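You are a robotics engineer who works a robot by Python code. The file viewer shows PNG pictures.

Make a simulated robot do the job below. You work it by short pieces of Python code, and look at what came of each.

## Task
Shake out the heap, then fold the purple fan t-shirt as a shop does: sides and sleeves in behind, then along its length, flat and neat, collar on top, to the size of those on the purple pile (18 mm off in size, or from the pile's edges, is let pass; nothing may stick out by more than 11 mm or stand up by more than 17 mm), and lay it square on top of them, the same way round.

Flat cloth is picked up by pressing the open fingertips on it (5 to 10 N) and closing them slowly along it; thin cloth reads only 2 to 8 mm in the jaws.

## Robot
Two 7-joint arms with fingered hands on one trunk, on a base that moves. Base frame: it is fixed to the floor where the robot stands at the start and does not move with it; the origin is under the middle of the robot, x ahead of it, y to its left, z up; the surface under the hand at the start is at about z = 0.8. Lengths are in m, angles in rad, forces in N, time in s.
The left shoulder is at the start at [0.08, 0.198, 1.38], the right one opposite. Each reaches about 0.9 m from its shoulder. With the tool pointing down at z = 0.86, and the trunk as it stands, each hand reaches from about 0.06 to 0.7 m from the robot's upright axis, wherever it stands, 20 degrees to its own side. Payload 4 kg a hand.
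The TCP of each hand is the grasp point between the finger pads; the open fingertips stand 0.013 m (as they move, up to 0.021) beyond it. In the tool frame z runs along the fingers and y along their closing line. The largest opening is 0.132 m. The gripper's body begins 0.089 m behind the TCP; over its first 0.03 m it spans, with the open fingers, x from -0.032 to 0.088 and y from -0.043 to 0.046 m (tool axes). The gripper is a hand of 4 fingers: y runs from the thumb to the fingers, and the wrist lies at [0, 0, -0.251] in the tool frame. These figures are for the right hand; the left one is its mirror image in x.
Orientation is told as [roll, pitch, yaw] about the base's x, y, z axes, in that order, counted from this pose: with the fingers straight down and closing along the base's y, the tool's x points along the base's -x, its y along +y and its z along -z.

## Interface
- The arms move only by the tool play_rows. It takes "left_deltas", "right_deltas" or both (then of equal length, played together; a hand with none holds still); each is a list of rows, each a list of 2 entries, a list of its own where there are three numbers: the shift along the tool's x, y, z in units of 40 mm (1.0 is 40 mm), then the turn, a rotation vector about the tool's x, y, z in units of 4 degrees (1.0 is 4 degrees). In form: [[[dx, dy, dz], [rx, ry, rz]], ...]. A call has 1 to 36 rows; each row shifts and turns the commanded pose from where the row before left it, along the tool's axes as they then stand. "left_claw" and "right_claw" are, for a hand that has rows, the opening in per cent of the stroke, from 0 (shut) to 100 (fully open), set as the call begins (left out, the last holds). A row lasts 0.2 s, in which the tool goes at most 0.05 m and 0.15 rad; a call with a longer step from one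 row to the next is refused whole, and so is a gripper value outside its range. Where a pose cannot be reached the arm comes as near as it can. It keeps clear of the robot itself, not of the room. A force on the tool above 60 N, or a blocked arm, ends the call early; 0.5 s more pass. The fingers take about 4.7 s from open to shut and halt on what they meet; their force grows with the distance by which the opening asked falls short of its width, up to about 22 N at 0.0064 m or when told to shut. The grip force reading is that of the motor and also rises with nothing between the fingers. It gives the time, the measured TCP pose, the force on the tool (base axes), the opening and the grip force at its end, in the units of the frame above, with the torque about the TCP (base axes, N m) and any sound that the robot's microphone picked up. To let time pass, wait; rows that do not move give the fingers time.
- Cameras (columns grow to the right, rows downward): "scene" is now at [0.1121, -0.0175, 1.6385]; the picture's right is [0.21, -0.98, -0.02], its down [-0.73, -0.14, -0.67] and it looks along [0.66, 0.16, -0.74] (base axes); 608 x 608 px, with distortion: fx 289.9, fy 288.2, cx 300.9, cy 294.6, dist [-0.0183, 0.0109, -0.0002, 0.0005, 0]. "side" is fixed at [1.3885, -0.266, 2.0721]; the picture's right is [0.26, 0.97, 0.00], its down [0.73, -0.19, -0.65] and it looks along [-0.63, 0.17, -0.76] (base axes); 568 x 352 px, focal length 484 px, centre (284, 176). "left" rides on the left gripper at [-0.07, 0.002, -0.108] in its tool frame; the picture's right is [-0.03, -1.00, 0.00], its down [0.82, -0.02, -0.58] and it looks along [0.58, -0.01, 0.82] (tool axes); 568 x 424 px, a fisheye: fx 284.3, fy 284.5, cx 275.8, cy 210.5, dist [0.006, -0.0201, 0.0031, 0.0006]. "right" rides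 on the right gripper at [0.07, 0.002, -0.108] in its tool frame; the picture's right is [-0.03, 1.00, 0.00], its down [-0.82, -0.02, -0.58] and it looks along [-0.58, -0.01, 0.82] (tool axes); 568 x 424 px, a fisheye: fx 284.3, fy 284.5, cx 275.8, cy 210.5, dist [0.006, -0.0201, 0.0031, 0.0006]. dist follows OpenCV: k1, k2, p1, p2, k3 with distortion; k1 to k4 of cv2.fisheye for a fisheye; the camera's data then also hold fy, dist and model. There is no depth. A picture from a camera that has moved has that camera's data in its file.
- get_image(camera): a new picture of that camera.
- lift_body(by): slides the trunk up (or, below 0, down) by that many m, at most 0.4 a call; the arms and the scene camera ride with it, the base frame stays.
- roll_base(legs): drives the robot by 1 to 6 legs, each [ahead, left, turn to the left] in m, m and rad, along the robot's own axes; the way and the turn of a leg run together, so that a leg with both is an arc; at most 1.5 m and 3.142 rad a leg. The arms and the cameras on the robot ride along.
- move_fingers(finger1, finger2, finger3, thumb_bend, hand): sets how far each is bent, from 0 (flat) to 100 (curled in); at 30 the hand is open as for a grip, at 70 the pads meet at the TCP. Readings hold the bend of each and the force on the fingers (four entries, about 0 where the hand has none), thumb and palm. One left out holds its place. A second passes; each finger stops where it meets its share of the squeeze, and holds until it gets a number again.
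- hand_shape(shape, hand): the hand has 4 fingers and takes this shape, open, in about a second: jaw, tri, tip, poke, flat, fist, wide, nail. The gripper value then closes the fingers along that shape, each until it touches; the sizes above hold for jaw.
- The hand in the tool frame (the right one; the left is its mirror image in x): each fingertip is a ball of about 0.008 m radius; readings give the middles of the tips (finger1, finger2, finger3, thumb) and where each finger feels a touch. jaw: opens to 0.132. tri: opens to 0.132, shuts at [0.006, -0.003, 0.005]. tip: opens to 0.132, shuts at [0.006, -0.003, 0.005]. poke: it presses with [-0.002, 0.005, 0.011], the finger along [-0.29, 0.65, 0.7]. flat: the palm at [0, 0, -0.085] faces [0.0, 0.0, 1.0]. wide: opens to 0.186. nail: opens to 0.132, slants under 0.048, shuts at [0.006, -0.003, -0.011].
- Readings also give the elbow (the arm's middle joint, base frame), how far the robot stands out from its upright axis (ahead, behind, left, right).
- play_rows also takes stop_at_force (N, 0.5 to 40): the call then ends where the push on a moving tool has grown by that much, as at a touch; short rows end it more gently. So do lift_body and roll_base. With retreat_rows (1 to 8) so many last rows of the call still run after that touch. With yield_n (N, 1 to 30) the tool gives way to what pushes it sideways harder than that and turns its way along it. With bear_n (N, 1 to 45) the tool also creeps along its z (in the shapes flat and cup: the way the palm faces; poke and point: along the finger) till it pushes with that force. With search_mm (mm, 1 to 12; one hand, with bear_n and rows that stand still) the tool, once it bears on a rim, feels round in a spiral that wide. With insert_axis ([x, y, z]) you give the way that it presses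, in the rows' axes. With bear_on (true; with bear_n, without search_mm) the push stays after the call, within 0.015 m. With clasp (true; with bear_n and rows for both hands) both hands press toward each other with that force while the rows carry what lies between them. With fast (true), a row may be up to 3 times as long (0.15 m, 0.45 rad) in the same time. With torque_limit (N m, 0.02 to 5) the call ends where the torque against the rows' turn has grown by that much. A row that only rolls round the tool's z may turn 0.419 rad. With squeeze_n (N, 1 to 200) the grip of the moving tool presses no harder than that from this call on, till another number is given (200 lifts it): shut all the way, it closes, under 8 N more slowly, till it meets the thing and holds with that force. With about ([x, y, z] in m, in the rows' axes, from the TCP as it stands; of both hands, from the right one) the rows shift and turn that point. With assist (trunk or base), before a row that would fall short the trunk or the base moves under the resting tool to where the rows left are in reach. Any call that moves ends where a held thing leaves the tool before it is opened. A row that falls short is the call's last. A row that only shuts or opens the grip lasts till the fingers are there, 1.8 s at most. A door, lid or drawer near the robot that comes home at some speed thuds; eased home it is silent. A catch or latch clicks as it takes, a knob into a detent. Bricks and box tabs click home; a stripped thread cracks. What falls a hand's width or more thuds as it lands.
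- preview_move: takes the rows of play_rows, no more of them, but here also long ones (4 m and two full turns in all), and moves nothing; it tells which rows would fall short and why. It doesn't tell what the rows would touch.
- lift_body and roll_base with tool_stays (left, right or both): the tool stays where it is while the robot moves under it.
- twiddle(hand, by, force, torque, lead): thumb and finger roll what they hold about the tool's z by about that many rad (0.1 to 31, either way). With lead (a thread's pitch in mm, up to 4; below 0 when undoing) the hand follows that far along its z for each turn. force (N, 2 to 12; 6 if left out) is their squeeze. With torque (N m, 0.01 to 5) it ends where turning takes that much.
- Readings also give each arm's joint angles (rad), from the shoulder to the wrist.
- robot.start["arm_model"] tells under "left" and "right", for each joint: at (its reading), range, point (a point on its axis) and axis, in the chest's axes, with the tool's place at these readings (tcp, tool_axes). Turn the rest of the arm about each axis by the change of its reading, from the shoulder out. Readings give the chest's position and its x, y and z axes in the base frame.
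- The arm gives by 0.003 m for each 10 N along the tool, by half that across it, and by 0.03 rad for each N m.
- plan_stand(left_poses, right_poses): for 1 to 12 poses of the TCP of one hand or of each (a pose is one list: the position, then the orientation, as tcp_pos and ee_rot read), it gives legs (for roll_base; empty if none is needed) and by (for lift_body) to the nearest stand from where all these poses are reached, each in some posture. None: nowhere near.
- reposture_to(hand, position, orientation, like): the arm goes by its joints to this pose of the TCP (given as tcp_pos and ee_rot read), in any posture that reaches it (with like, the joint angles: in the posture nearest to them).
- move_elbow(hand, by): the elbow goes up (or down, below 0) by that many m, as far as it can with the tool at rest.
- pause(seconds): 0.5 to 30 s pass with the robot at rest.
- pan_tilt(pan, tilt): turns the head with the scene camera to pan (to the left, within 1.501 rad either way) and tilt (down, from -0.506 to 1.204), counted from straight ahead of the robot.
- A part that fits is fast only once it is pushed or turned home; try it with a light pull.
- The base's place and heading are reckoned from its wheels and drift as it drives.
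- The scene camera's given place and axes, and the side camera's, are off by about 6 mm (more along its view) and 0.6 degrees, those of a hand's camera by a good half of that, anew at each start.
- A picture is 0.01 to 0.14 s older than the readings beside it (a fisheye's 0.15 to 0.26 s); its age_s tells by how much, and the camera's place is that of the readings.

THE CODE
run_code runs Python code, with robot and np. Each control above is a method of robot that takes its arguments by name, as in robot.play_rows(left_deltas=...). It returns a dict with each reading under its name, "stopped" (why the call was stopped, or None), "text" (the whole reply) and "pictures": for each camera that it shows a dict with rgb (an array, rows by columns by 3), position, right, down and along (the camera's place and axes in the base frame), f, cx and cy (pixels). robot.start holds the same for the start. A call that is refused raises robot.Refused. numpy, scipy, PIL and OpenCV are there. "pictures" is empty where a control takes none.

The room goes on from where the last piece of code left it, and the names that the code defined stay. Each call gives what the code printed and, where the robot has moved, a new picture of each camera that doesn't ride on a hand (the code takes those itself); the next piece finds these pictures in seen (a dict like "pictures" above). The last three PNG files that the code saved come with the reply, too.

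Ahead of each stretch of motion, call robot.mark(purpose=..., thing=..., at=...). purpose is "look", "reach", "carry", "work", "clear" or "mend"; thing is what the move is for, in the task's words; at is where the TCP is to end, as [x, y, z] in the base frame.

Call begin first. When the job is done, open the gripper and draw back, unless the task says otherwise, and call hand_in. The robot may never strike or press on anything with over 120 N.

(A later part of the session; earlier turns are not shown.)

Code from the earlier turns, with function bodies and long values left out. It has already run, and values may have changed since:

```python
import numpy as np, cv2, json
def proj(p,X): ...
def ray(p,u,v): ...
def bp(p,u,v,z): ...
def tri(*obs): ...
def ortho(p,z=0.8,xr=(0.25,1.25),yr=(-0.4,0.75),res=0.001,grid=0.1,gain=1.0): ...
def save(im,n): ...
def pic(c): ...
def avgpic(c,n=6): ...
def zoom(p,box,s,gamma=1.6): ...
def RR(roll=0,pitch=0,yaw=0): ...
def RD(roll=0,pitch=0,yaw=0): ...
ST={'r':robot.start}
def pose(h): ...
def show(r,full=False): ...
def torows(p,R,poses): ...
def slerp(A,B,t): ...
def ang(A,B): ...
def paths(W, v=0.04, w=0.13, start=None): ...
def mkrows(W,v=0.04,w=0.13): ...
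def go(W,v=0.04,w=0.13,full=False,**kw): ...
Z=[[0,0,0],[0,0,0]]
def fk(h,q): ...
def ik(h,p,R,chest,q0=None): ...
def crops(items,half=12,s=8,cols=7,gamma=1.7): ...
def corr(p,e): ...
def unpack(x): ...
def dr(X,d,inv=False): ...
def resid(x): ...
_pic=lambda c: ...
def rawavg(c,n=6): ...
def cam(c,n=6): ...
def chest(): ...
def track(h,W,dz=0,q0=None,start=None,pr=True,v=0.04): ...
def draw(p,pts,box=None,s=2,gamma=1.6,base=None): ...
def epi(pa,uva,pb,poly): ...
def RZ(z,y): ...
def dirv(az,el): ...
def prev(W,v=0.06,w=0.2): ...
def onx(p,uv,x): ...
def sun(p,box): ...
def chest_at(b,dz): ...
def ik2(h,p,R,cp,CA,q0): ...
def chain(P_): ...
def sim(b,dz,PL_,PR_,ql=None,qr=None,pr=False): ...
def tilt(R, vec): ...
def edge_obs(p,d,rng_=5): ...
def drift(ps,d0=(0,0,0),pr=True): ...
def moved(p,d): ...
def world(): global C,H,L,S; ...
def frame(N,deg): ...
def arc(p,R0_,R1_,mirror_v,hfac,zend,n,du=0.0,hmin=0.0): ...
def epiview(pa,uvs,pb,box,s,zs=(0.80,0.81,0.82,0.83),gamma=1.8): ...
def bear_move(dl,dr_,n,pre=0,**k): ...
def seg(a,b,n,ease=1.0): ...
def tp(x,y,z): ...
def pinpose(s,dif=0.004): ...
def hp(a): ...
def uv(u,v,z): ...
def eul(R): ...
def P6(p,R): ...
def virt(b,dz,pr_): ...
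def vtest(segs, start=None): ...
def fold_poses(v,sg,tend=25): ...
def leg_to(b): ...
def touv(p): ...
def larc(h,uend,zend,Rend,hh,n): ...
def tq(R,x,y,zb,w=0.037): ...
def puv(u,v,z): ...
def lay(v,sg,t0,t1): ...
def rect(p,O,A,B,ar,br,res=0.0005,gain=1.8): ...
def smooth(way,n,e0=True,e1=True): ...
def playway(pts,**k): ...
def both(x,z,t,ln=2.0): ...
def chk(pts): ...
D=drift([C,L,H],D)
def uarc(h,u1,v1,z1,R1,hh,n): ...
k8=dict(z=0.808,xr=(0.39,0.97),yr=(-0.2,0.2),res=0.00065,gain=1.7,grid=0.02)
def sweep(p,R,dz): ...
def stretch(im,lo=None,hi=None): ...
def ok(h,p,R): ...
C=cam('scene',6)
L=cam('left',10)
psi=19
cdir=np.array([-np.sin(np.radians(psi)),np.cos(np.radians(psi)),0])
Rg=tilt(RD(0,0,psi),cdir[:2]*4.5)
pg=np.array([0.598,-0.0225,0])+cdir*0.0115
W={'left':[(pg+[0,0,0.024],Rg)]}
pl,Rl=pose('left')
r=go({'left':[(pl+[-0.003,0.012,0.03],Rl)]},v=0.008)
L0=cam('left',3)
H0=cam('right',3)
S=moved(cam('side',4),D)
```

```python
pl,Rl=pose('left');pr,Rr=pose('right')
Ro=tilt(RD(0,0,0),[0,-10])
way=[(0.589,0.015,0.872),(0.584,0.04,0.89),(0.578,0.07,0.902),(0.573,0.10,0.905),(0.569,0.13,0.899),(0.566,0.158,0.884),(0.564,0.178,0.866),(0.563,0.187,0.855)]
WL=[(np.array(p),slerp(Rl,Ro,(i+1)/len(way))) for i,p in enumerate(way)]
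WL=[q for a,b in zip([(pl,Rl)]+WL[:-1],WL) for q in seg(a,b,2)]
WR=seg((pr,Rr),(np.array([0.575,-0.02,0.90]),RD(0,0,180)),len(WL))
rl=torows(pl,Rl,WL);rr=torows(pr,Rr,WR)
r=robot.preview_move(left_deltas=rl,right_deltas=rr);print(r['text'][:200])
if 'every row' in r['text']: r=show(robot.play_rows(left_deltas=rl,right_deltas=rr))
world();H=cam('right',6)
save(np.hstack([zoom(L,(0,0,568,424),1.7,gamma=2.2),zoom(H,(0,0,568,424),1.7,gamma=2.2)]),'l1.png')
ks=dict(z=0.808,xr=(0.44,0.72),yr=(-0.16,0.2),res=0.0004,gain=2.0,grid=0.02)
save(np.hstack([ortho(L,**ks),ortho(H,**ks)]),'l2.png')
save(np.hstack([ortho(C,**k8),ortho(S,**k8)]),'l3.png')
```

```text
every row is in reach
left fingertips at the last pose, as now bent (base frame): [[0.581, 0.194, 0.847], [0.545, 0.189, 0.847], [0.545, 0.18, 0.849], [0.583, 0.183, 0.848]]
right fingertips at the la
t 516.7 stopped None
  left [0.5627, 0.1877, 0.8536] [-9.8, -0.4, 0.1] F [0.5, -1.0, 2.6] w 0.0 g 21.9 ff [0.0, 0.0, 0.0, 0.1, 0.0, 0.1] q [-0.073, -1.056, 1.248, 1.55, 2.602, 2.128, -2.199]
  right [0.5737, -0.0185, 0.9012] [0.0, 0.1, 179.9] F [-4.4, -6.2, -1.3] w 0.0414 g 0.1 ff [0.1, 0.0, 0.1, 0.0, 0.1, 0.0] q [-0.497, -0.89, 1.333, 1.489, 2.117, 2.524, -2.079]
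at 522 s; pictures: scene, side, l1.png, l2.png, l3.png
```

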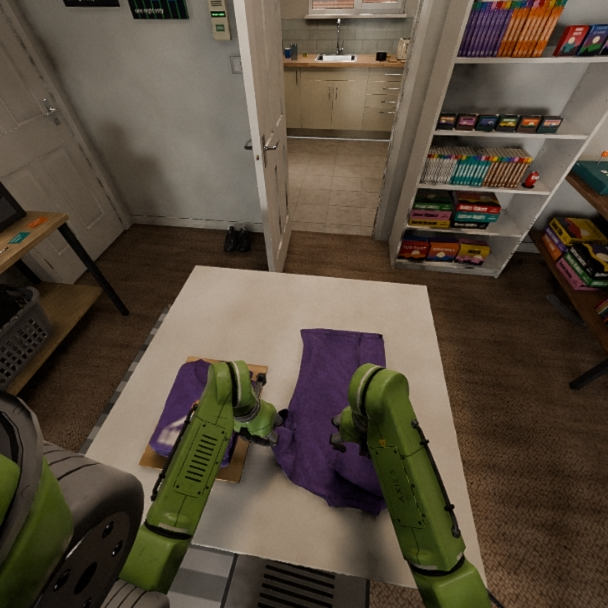

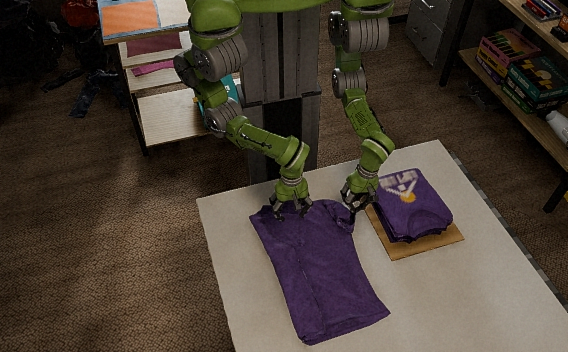

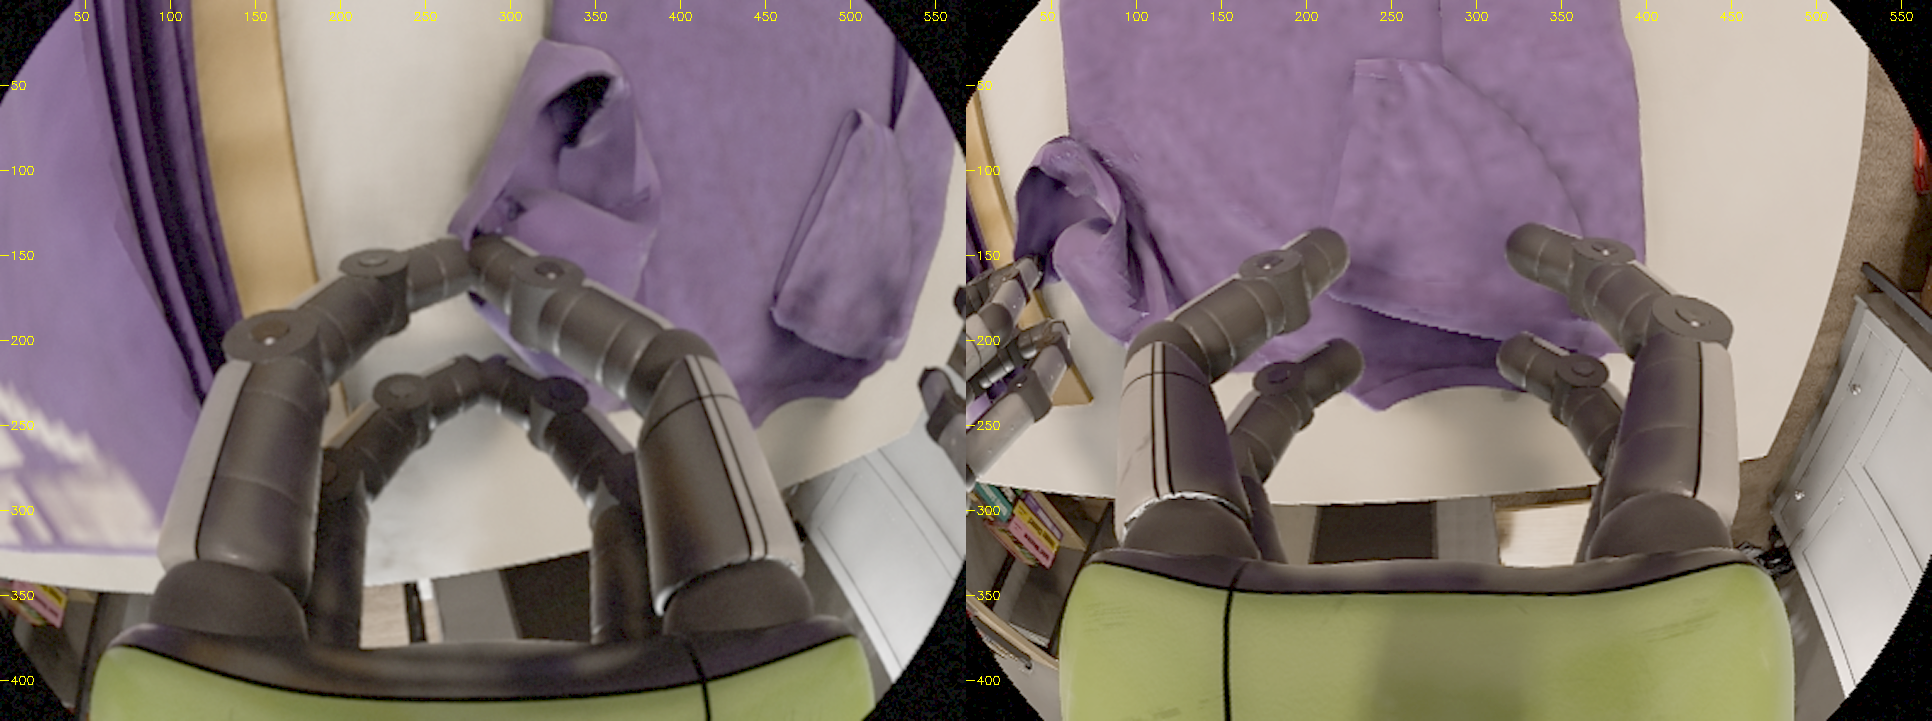

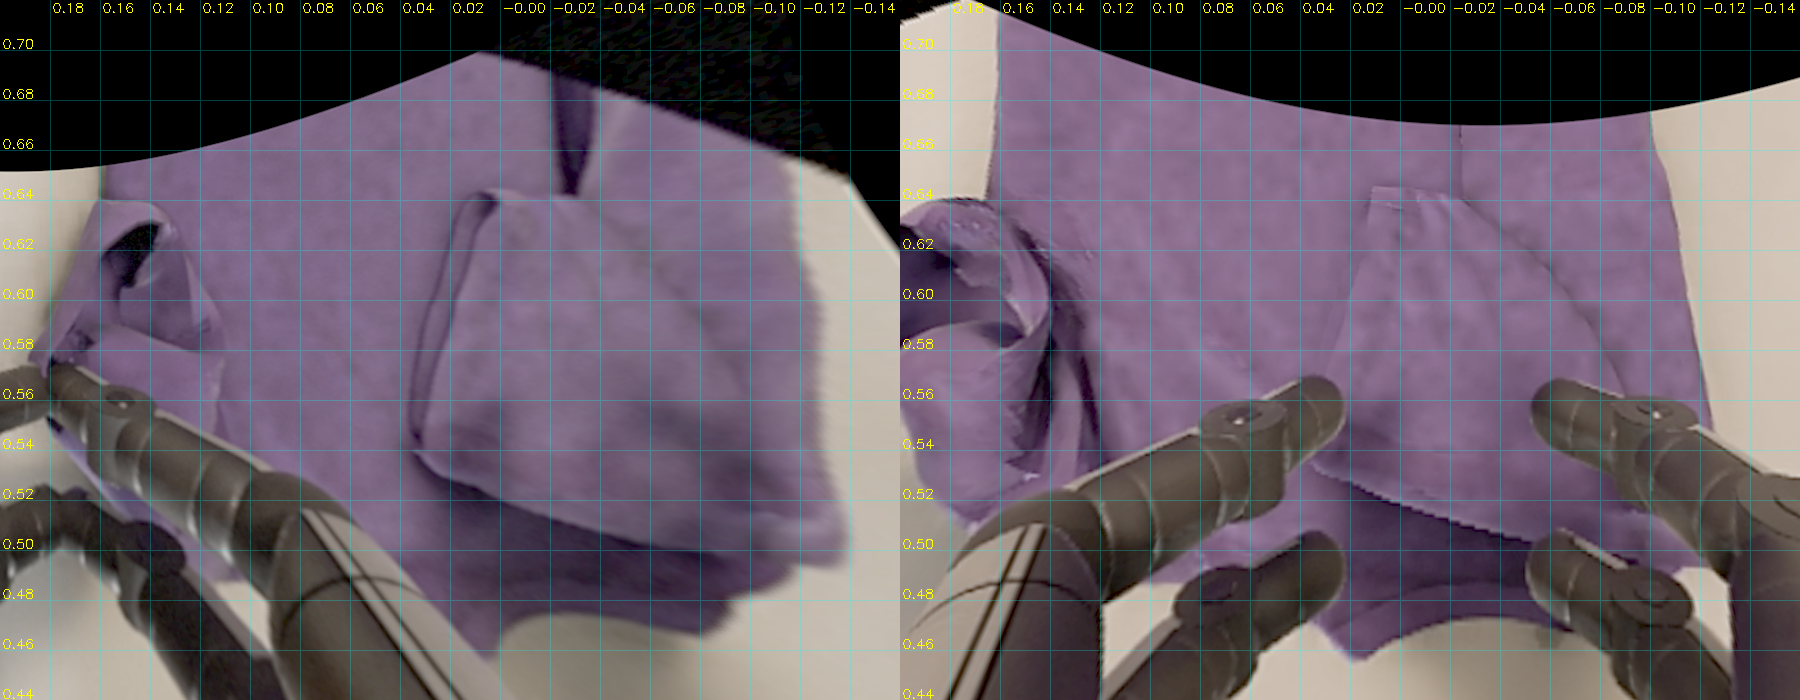

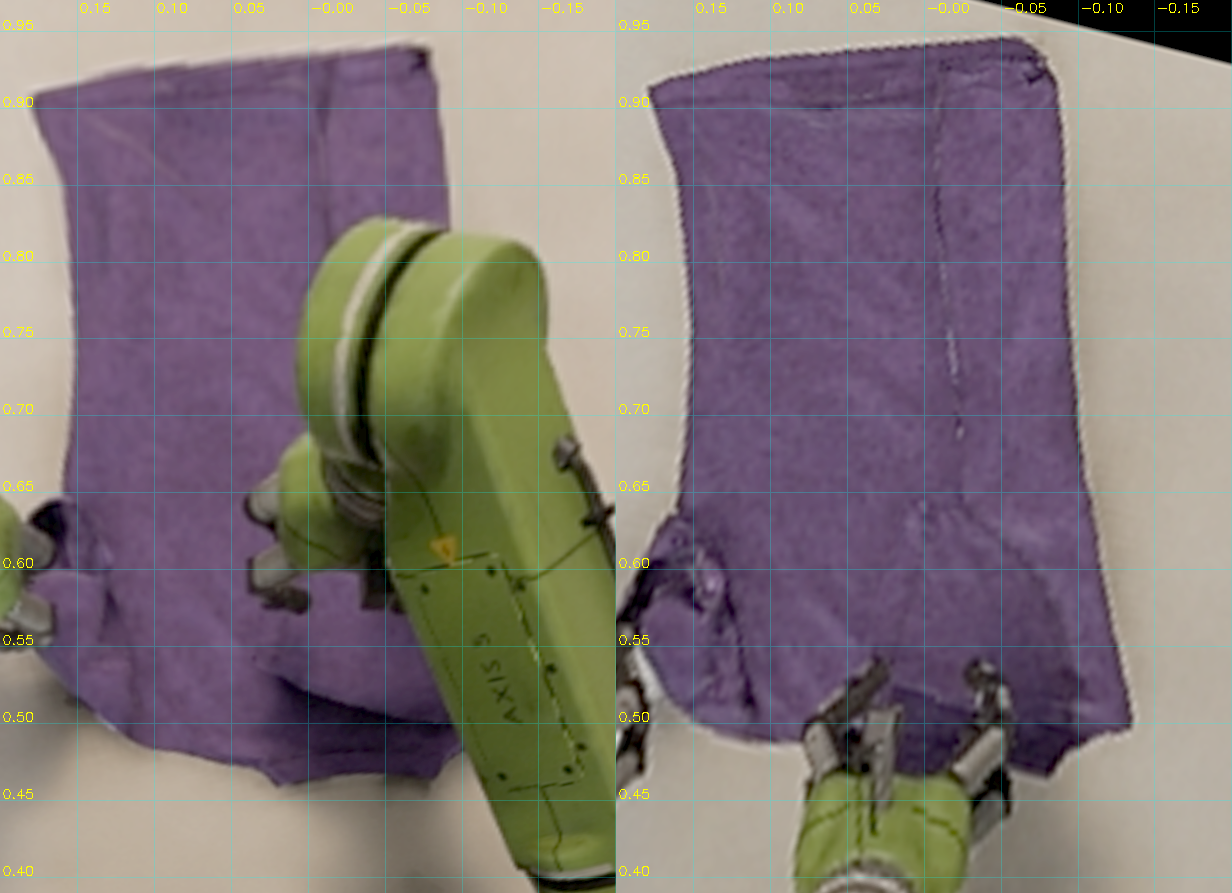

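```python
L=cam('left',8)
a=zoom(L,(440,50,540,215),6,gamma=2.2);b=zoom(H,(190,25,300,190),6,gamma=2.2);c=zoom(H,(10,60,140,225),6,gamma=2.2)
save(np.hstack([a,b,c]),'m1.png');save(np.hstack([stretch(a),stretch(b),stretch(c)]),'m2.png')
```

```text
at 528 s; pictures: none, as the robot has not moved
```

```python
save(np.hstack([a,b,c]),'m3.png');save(np.hstack([stretch(a),stretch(b),stretch(c)]),'m4.png');print(a.shape)
```

```text
(990, 600, 3)
at 528 s; pictures: none, as the robot has not moved
```

View /workdir/runs/start0/m3.png

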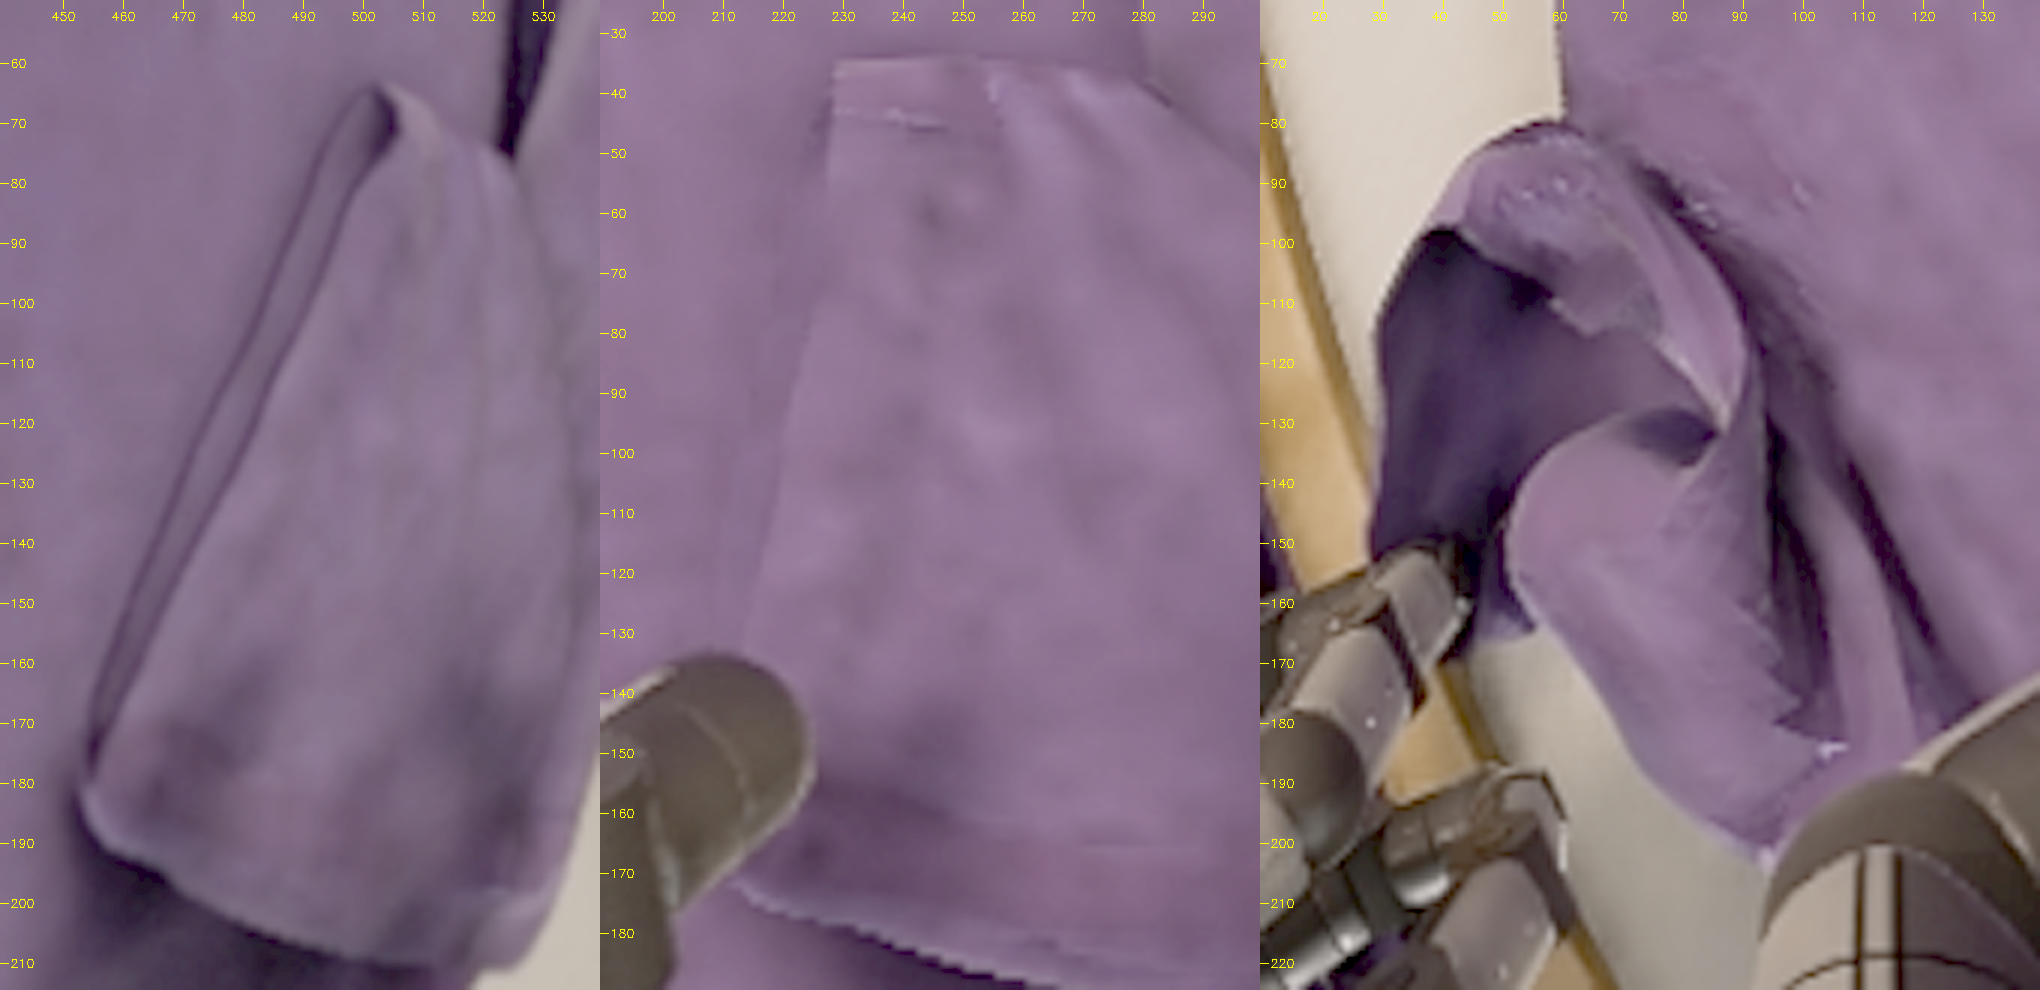

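```python
psi=172;cdir=np.array([-np.sin(np.radians(psi)),np.cos(np.radians(psi)),0])
Rg=tilt(RD(0,0,psi),cdir[:2]*2.5)
pg=np.array([0.571,0.035,0])+cdir*0.0125;pg[2]=0.8194
for s in(1,-1):print([(pg+Rg@np.array([a,s*0.0238,0.005])).round(4) for a in(0.018,-0.018)])
robot.mark(purpose='mend',thing='purple fan t-shirt: take the right cuff',at=pg.round(3).tolist())
W={'right':[(pg+[0,0,0.016],Rg)]}
r=prev(W)
if 'every row' in r['text']:
    r=go(W,v=0.02,right_claw=24)
    H0=cam('right',3)
    p,R=pose('right');tips=[p+R@np.array(t) for t in r['right_fingertips']];print(np.round(tips,4))
    save(draw(H0,[np.array([t[0],t[1],0.808]) for t in tips],box=(140,40,420,300),s=3.6,gamma=2.2),'n1.png')
```

```text
[array([ 0.5837, -0.0036,  0.8154]), array([0.5481, 0.0014, 0.8154])]
[array([0.5904, 0.0434, 0.8134]), array([0.5547, 0.0485, 0.8134])]
2 rows: ['every row is in reach']
t 529.7 stopped None
  left [0.5631, 0.1874, 0.8537] [-9.9, 0.0, 0.1] F [-0.5, 0.9, 1.3] w 0.0 g 21.1 ff [0.1, 0.0, 0.1, 0.0, 0.0, 0.0] q [-0.075, -1.051, 1.253, 1.541, 2.599, 2.138, -2.203]
  right [0.5692, 0.0227, 0.8356] [2.6, -0.3, 171.9] F [-4.8, -8.0, 0.1] w 0.0306 g 0.0 ff [0.0, 0.0, 0.1, 0.1, 0.0, 0.0] q [-0.651, -0.66, 1.051, 1.428, 2.201, 2.375, -1.681]
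[[ 0.5831 -0.0039  0.8318]
 [ 0.5473  0.0015  0.8315]
 [ 0.5549  0.0487  0.83  ]
 [ 0.5918  0.0441  0.8284]]
at 530 s; pictures: scene, side, n1.png
```

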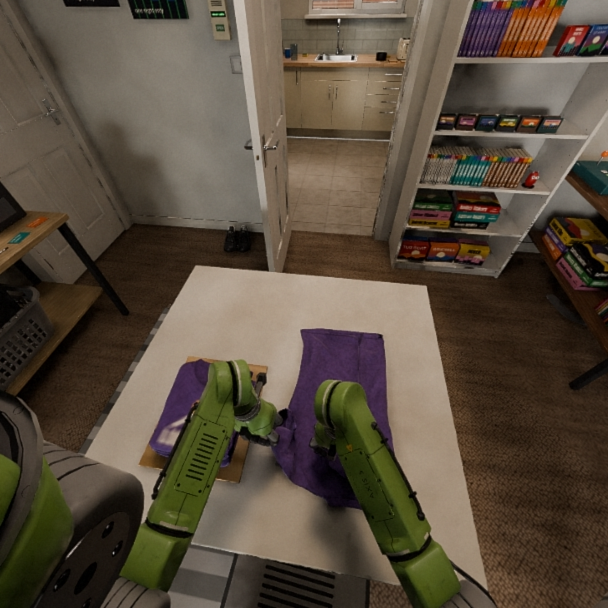

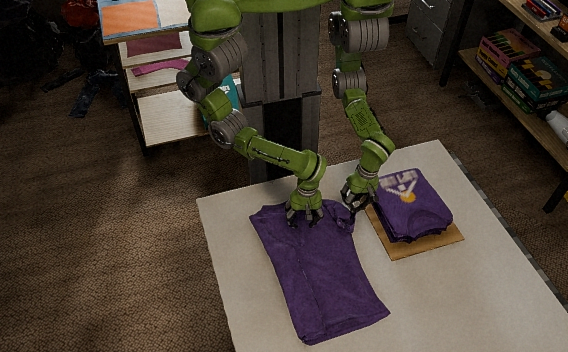

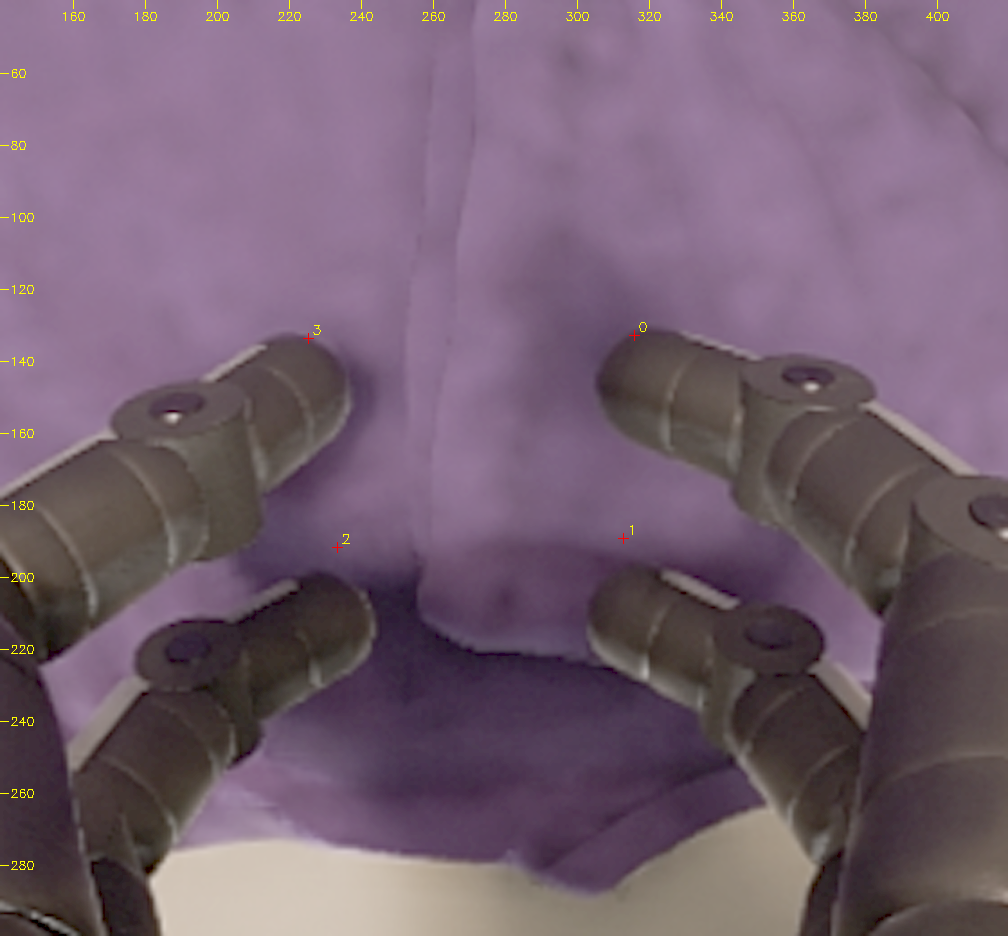

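```python
pg2=pg+[0,-0.002,-0.0002]
r=go({'right':[(pg2,Rg)]},v=0.006)
r=show(robot.play_rows(right_deltas=[Z]*2,right_claw=0))
H0=cam('right',3);L0=cam('left',3)
save(np.hstack([zoom(H0,(140,40,420,300),3.4,gamma=2.4),zoom(L0,(330,40,568,300),3.4,gamma=2.4)]),'n2.png')
```

```text
t 535.4 stopped None
  left [0.563, 0.1873, 0.8538] [-9.9, 0.0, 0.1] F [-0.7, -0.9, 1.5] w 0.0 g 22.0 ff [0.0, 0.0, 0.0, 0.0, 0.0, 0.0] q [-0.075, -1.051, 1.253, 1.541, 2.599, 2.138, -2.204]
  right [0.5686, 0.021, 0.8192] [2.5, -0.2, 172.1] F [-4.6, -6.7, 0.2] w 0.0306 g 0.1 ff [0.0, 0.1, 0.1, 0.0, 0.0, 0.0] q [-0.646, -0.641, 0.991, 1.433, 2.248, 2.309, -1.642]
t 537.6 stopped None
  left [0.563, 0.1873, 0.8538] [-9.9, 0.0, 0.1] F [-0.3, -0.3, 1.6] w 0.0 g 22.2 ff [0.1, 0.1, 0.1, 0.0, 0.0, 0.0] q [-0.075, -1.051, 1.253, 1.541, 2.599, 2.138, -2.204]
  right [0.5688, 0.021, 0.8201] [2.5, -0.2, 172.1] F [-5.7, -7.0, 2.2] w 0.0 g 22.3 ff [0.1, 0.0, 0.1, 0.0, 0.1, 0.1] q [-0.646, -0.642, 0.993, 1.433, 2.246, 2.311, -1.644]
at 539 s; pictures: scene, side, n2.png
```

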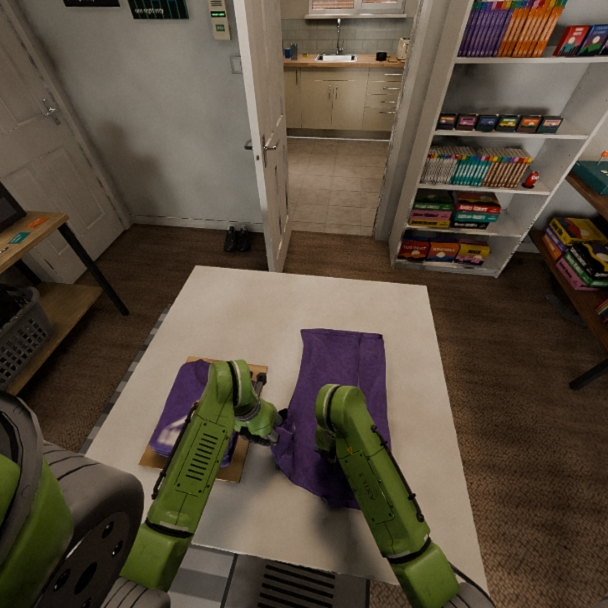

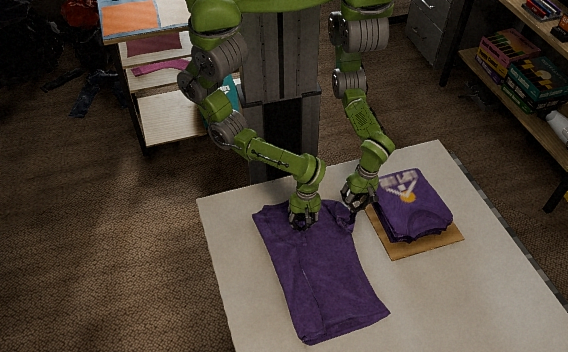

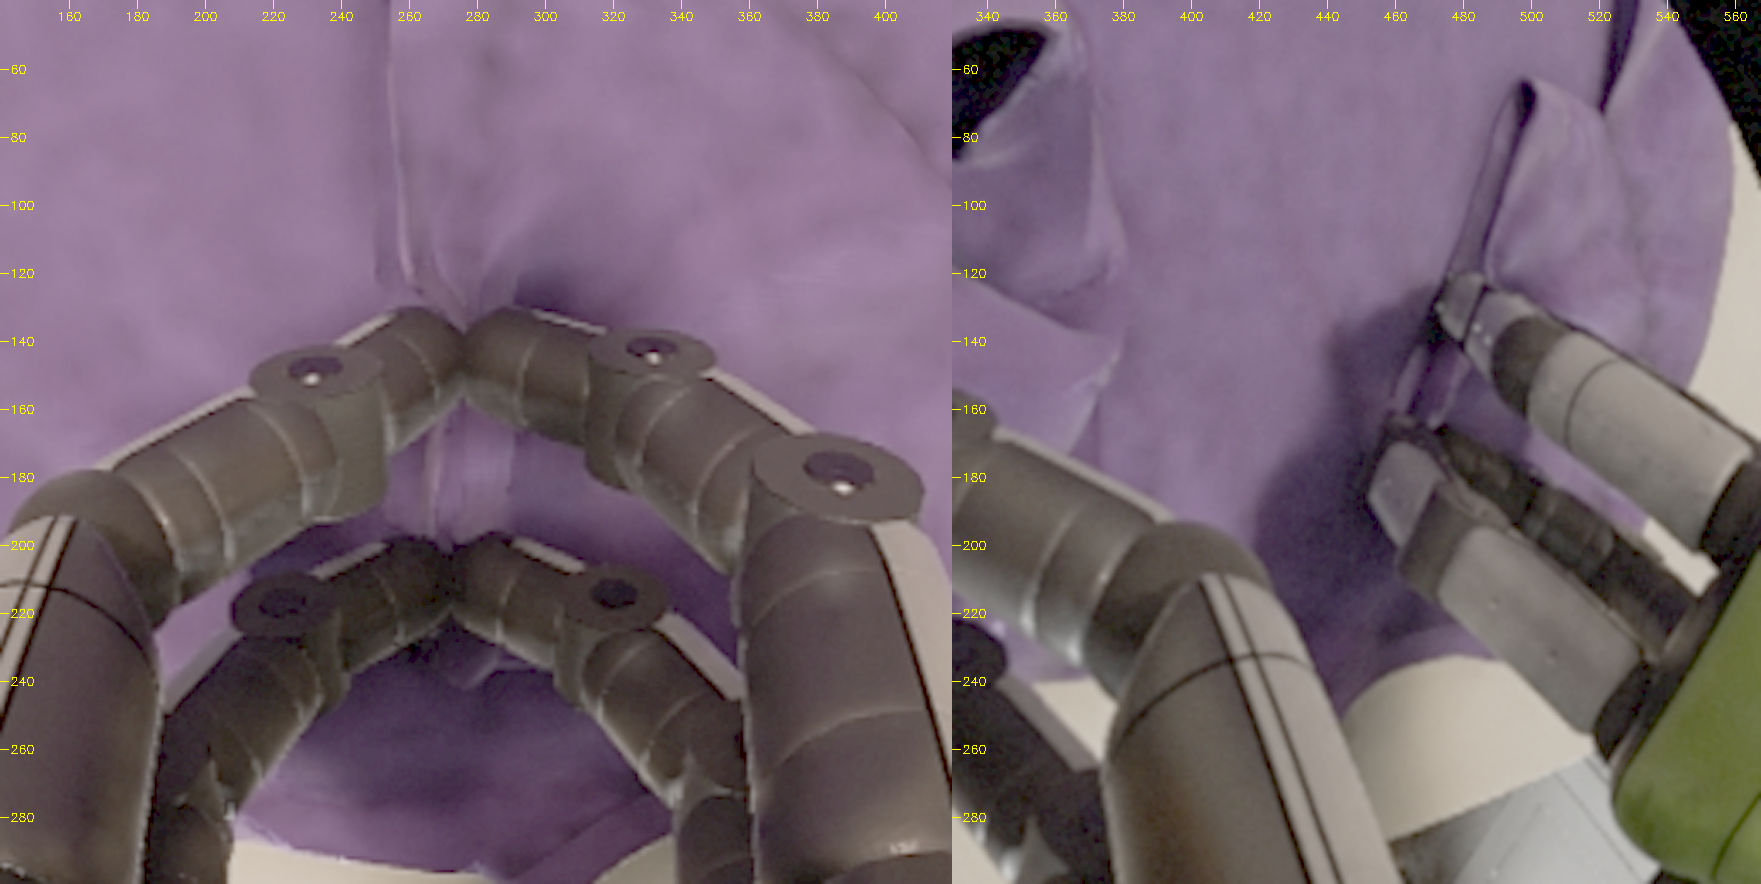

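```python
robot.mark(purpose='mend',thing='purple fan t-shirt: right sleeve folded in tighter',at=[0.61,0.045,0.83])
pr,Rr=pose('right');PR0=pr.copy()
r=go({'right':[(pr+[0.004,0.0,0.018],tilt(RD(0,0,170),cdir[:2]*2))]},v=0.006)
H0=cam('right',2);H0=cam('right',3);L0=cam('left',3)
save(np.hstack([zoom(H0,(140,20,420,300),3.4,gamma=2.4),zoom(L0,(330,20,568,300),3.4,gamma=2.4)]),'n3.png')
```

```text
t 540.5 stopped None
  left [0.563, 0.1873, 0.8538] [-9.9, 0.0, 0.1] F [-0.6, -0.8, 1.3] w 0.0 g 21.8 ff [0.1, 0.1, 0.0, 0.1, 0.0, 0.0] q [-0.075, -1.051, 1.253, 1.541, 2.599, 2.138, -2.204]
  right [0.5725, 0.0203, 0.837] [2.0, 0.3, 170.2] F [-6.1, -7.9, -0.7] w 0.0 g 21.4 ff [0.1, 0.0, 0.1, 0.0, 0.0, 0.0] q [-0.637, -0.661, 1.04, 1.447, 2.21, 2.365, -1.658]
at 543 s; pictures: scene, side, n3.png
```

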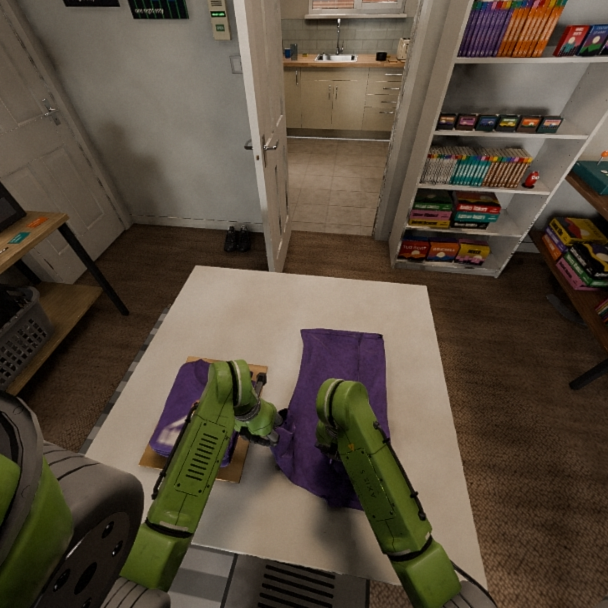

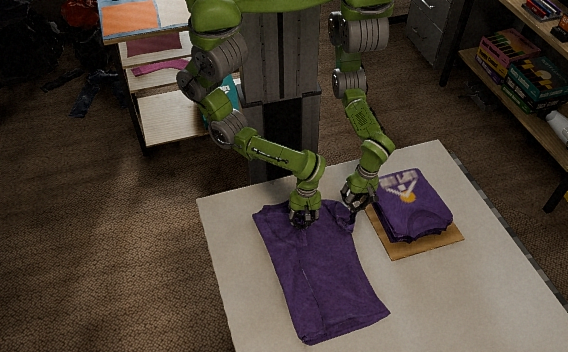

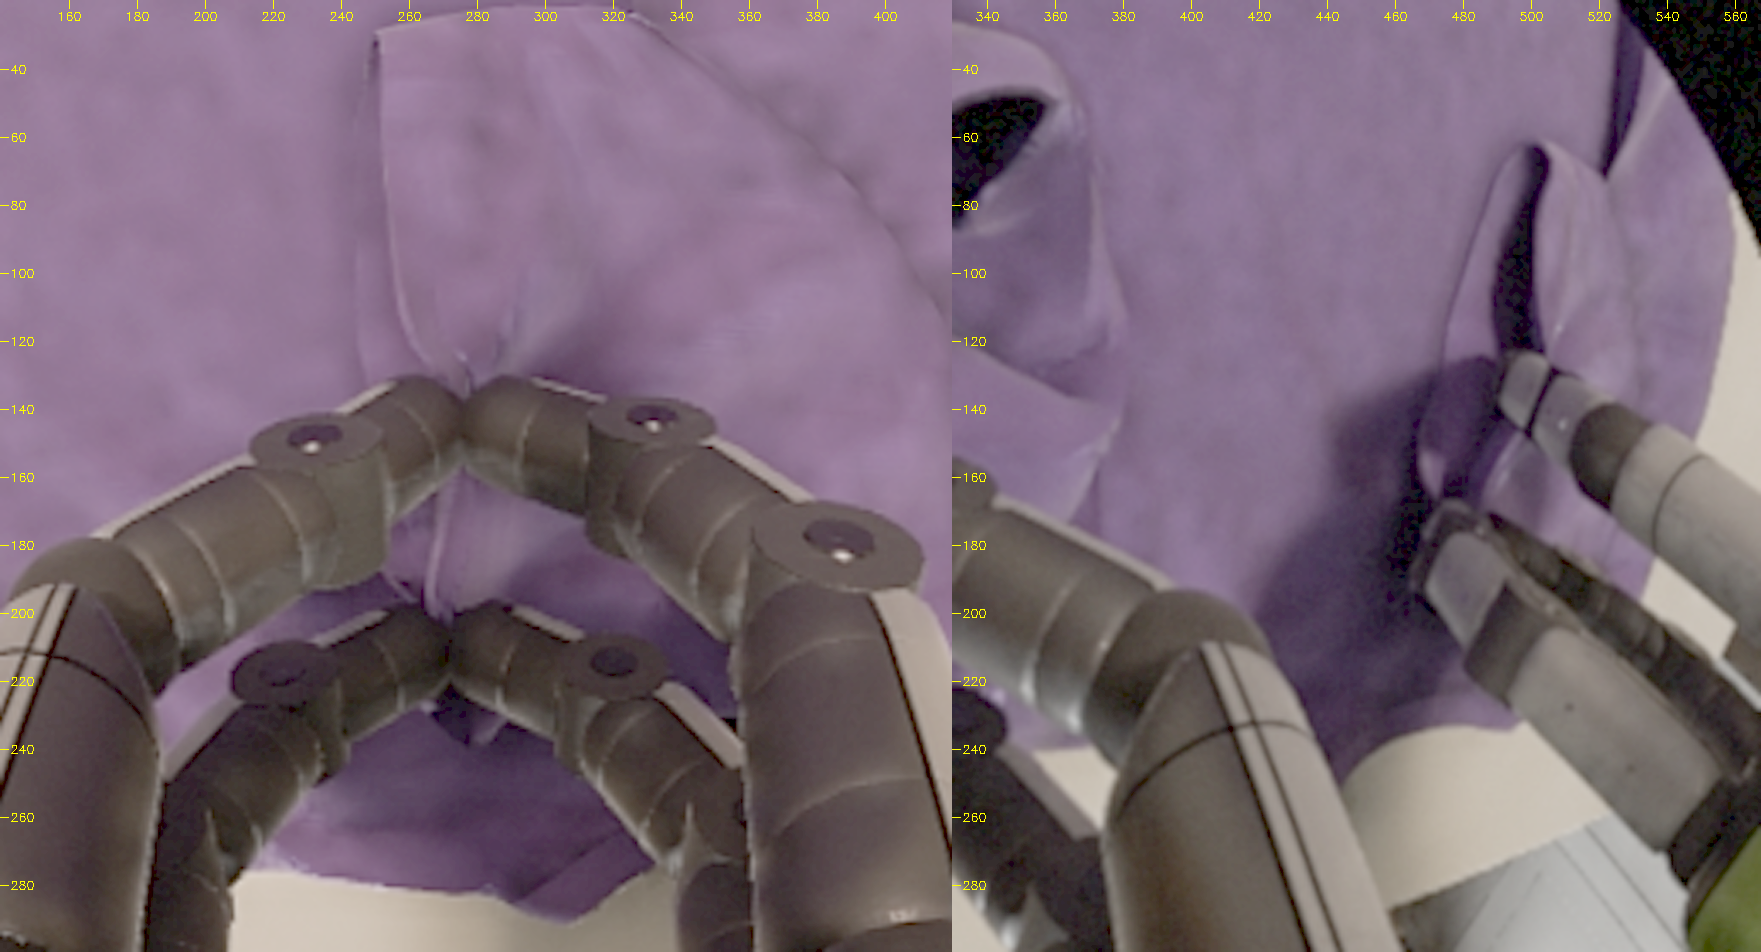

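```python
from scipy.ndimage import map_coordinates
def purp(p,X):
    q=proj(p,X);im=p['rgb'].astype(np.float32)
    g=[map_coordinates(im[...,k],[q[...,1],q[...,0]],order=1,mode='constant',cval=0) for k in range(3)]
    return g
def edge_scan(p,P0,d,ln,z=0.805):
    # from table point P0 go along d till the green channel falls half way to the cloth's
    s=np.arange(0,ln,0.00025);X=np.array([P0[0],P0[1],z])+s[:,None]*np.array([d[0],d[1],0])
    r_,g,b=purp(p,X);isc=(b>g*1.2+1)&(r_>g*1.02)
    k=np.where(np.convolve(isc,np.ones(8),'same')>=8)[0]
    if len(k)==0 or k[0]<40: return np.nan
    k=k[0];lo=np.median(g[k+8:k+24]);hi=np.median(g[max(k-44,0):k-28])
    if hi<lo*1.3: return np.nan
    mid=(lo+hi)/2;j=k+8
    while j>0 and g[j]<mid: j-=1
    return s[j]
def cl(x): return -0.033+0.082*(x-0.462)
def sides(p,xs,right=True,left=True):
    o=[]
    for x in xs:
        a=edge_scan(p,(x,-0.17),(0,1),0.13)-0.17 if right else np.nan
        b=0.2-edge_scan(p,(x,0.2),(0,-1),0.16) if left else np.nan
        o.append('%.2f: R %.3f L %.3f'%(x,a-cl(x),b-cl(x)))
    return o
xs=[0.505,0.53,0.56,0.6,0.64,0.68,0.75,0.82,0.9]
S=moved(cam('side',4),D);print(sides(S,xs,left=False));print(sides(H0,xs[:5],left=False))
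r=go({'right':[(PR0+[0.028,0.012,0.016],tilt(RD(0,0,160),cdir[:2]*2))]},v=0.006,w=0.04)
S=moved(cam('side',4),D);H0=cam('right',3);L0=cam('left',3);print(sides(S,xs,left=False));print(sides(H0,xs[:5],left=False))
save(np.hstack([zoom(H0,(100,0,480,320),3,gamma=2.4),zoom(L0,(330,0,568,320),3,gamma=2.4)]),'n4.png')
save(np.hstack([ortho(S,**ks),ortho(H0,**ks)]),'n5.png')
```

```text
['0.51: R -0.095 L nan', '0.53: R -0.093 L nan', '0.56: R -0.091 L nan', '0.60: R -0.087 L nan', '0.64: R -0.086 L nan', '0.68: R -0.085 L nan', '0.75: R -0.086 L nan', '0.82: R -0.088 L nan', '0.90: R -0.091 L nan']
['0.51: R -0.100 L nan', '0.53: R -0.098 L nan', '0.56: R -0.095 L nan', '0.60: R -0.093 L nan', '0.64: R -0.092 L nan']
t 549.1 stopped None
  left [0.5633, 0.1874, 0.8537] [-9.9, 0.0, 0.1] F [0.2, -0.3, 1.7] w 0.0 g 22.0 ff [0.1, 0.0, 0.0, 0.0, 0.0, 0.0] q [-0.075, -1.051, 1.253, 1.541, 2.599, 2.138, -2.204]
  right [0.5978, 0.0332, 0.8361] [1.8, 0.2, 160.0] F [-5.5, -7.4, -1.0] w 0.0 g 21.7 ff [0.0, 0.1, 0.0, 0.0, 0.0, 0.0] q [-0.616, -0.538, 1.0, 1.37, 2.204, 2.381, -1.51]
['0.51: R -0.082 L nan', '0.53: R -0.082 L nan', '0.56: R -0.082 L nan', '0.60: R -0.082 L nan', '0.64: R -0.084 L nan', '0.68: R -0.085 L nan', '0.75: R -0.087 L nan', '0.82: R -0.090 L nan', '0.90: R -0.091 L nan']
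['0.51: R -0.086 L nan', '0.53: R -0.087 L nan', '0.56: R -0.088 L nan', '0.60: R -0.088 L nan', '0.64: R -0.091 L nan']
at 549 s; pictures: scene, side, n4.png, n5.png
```

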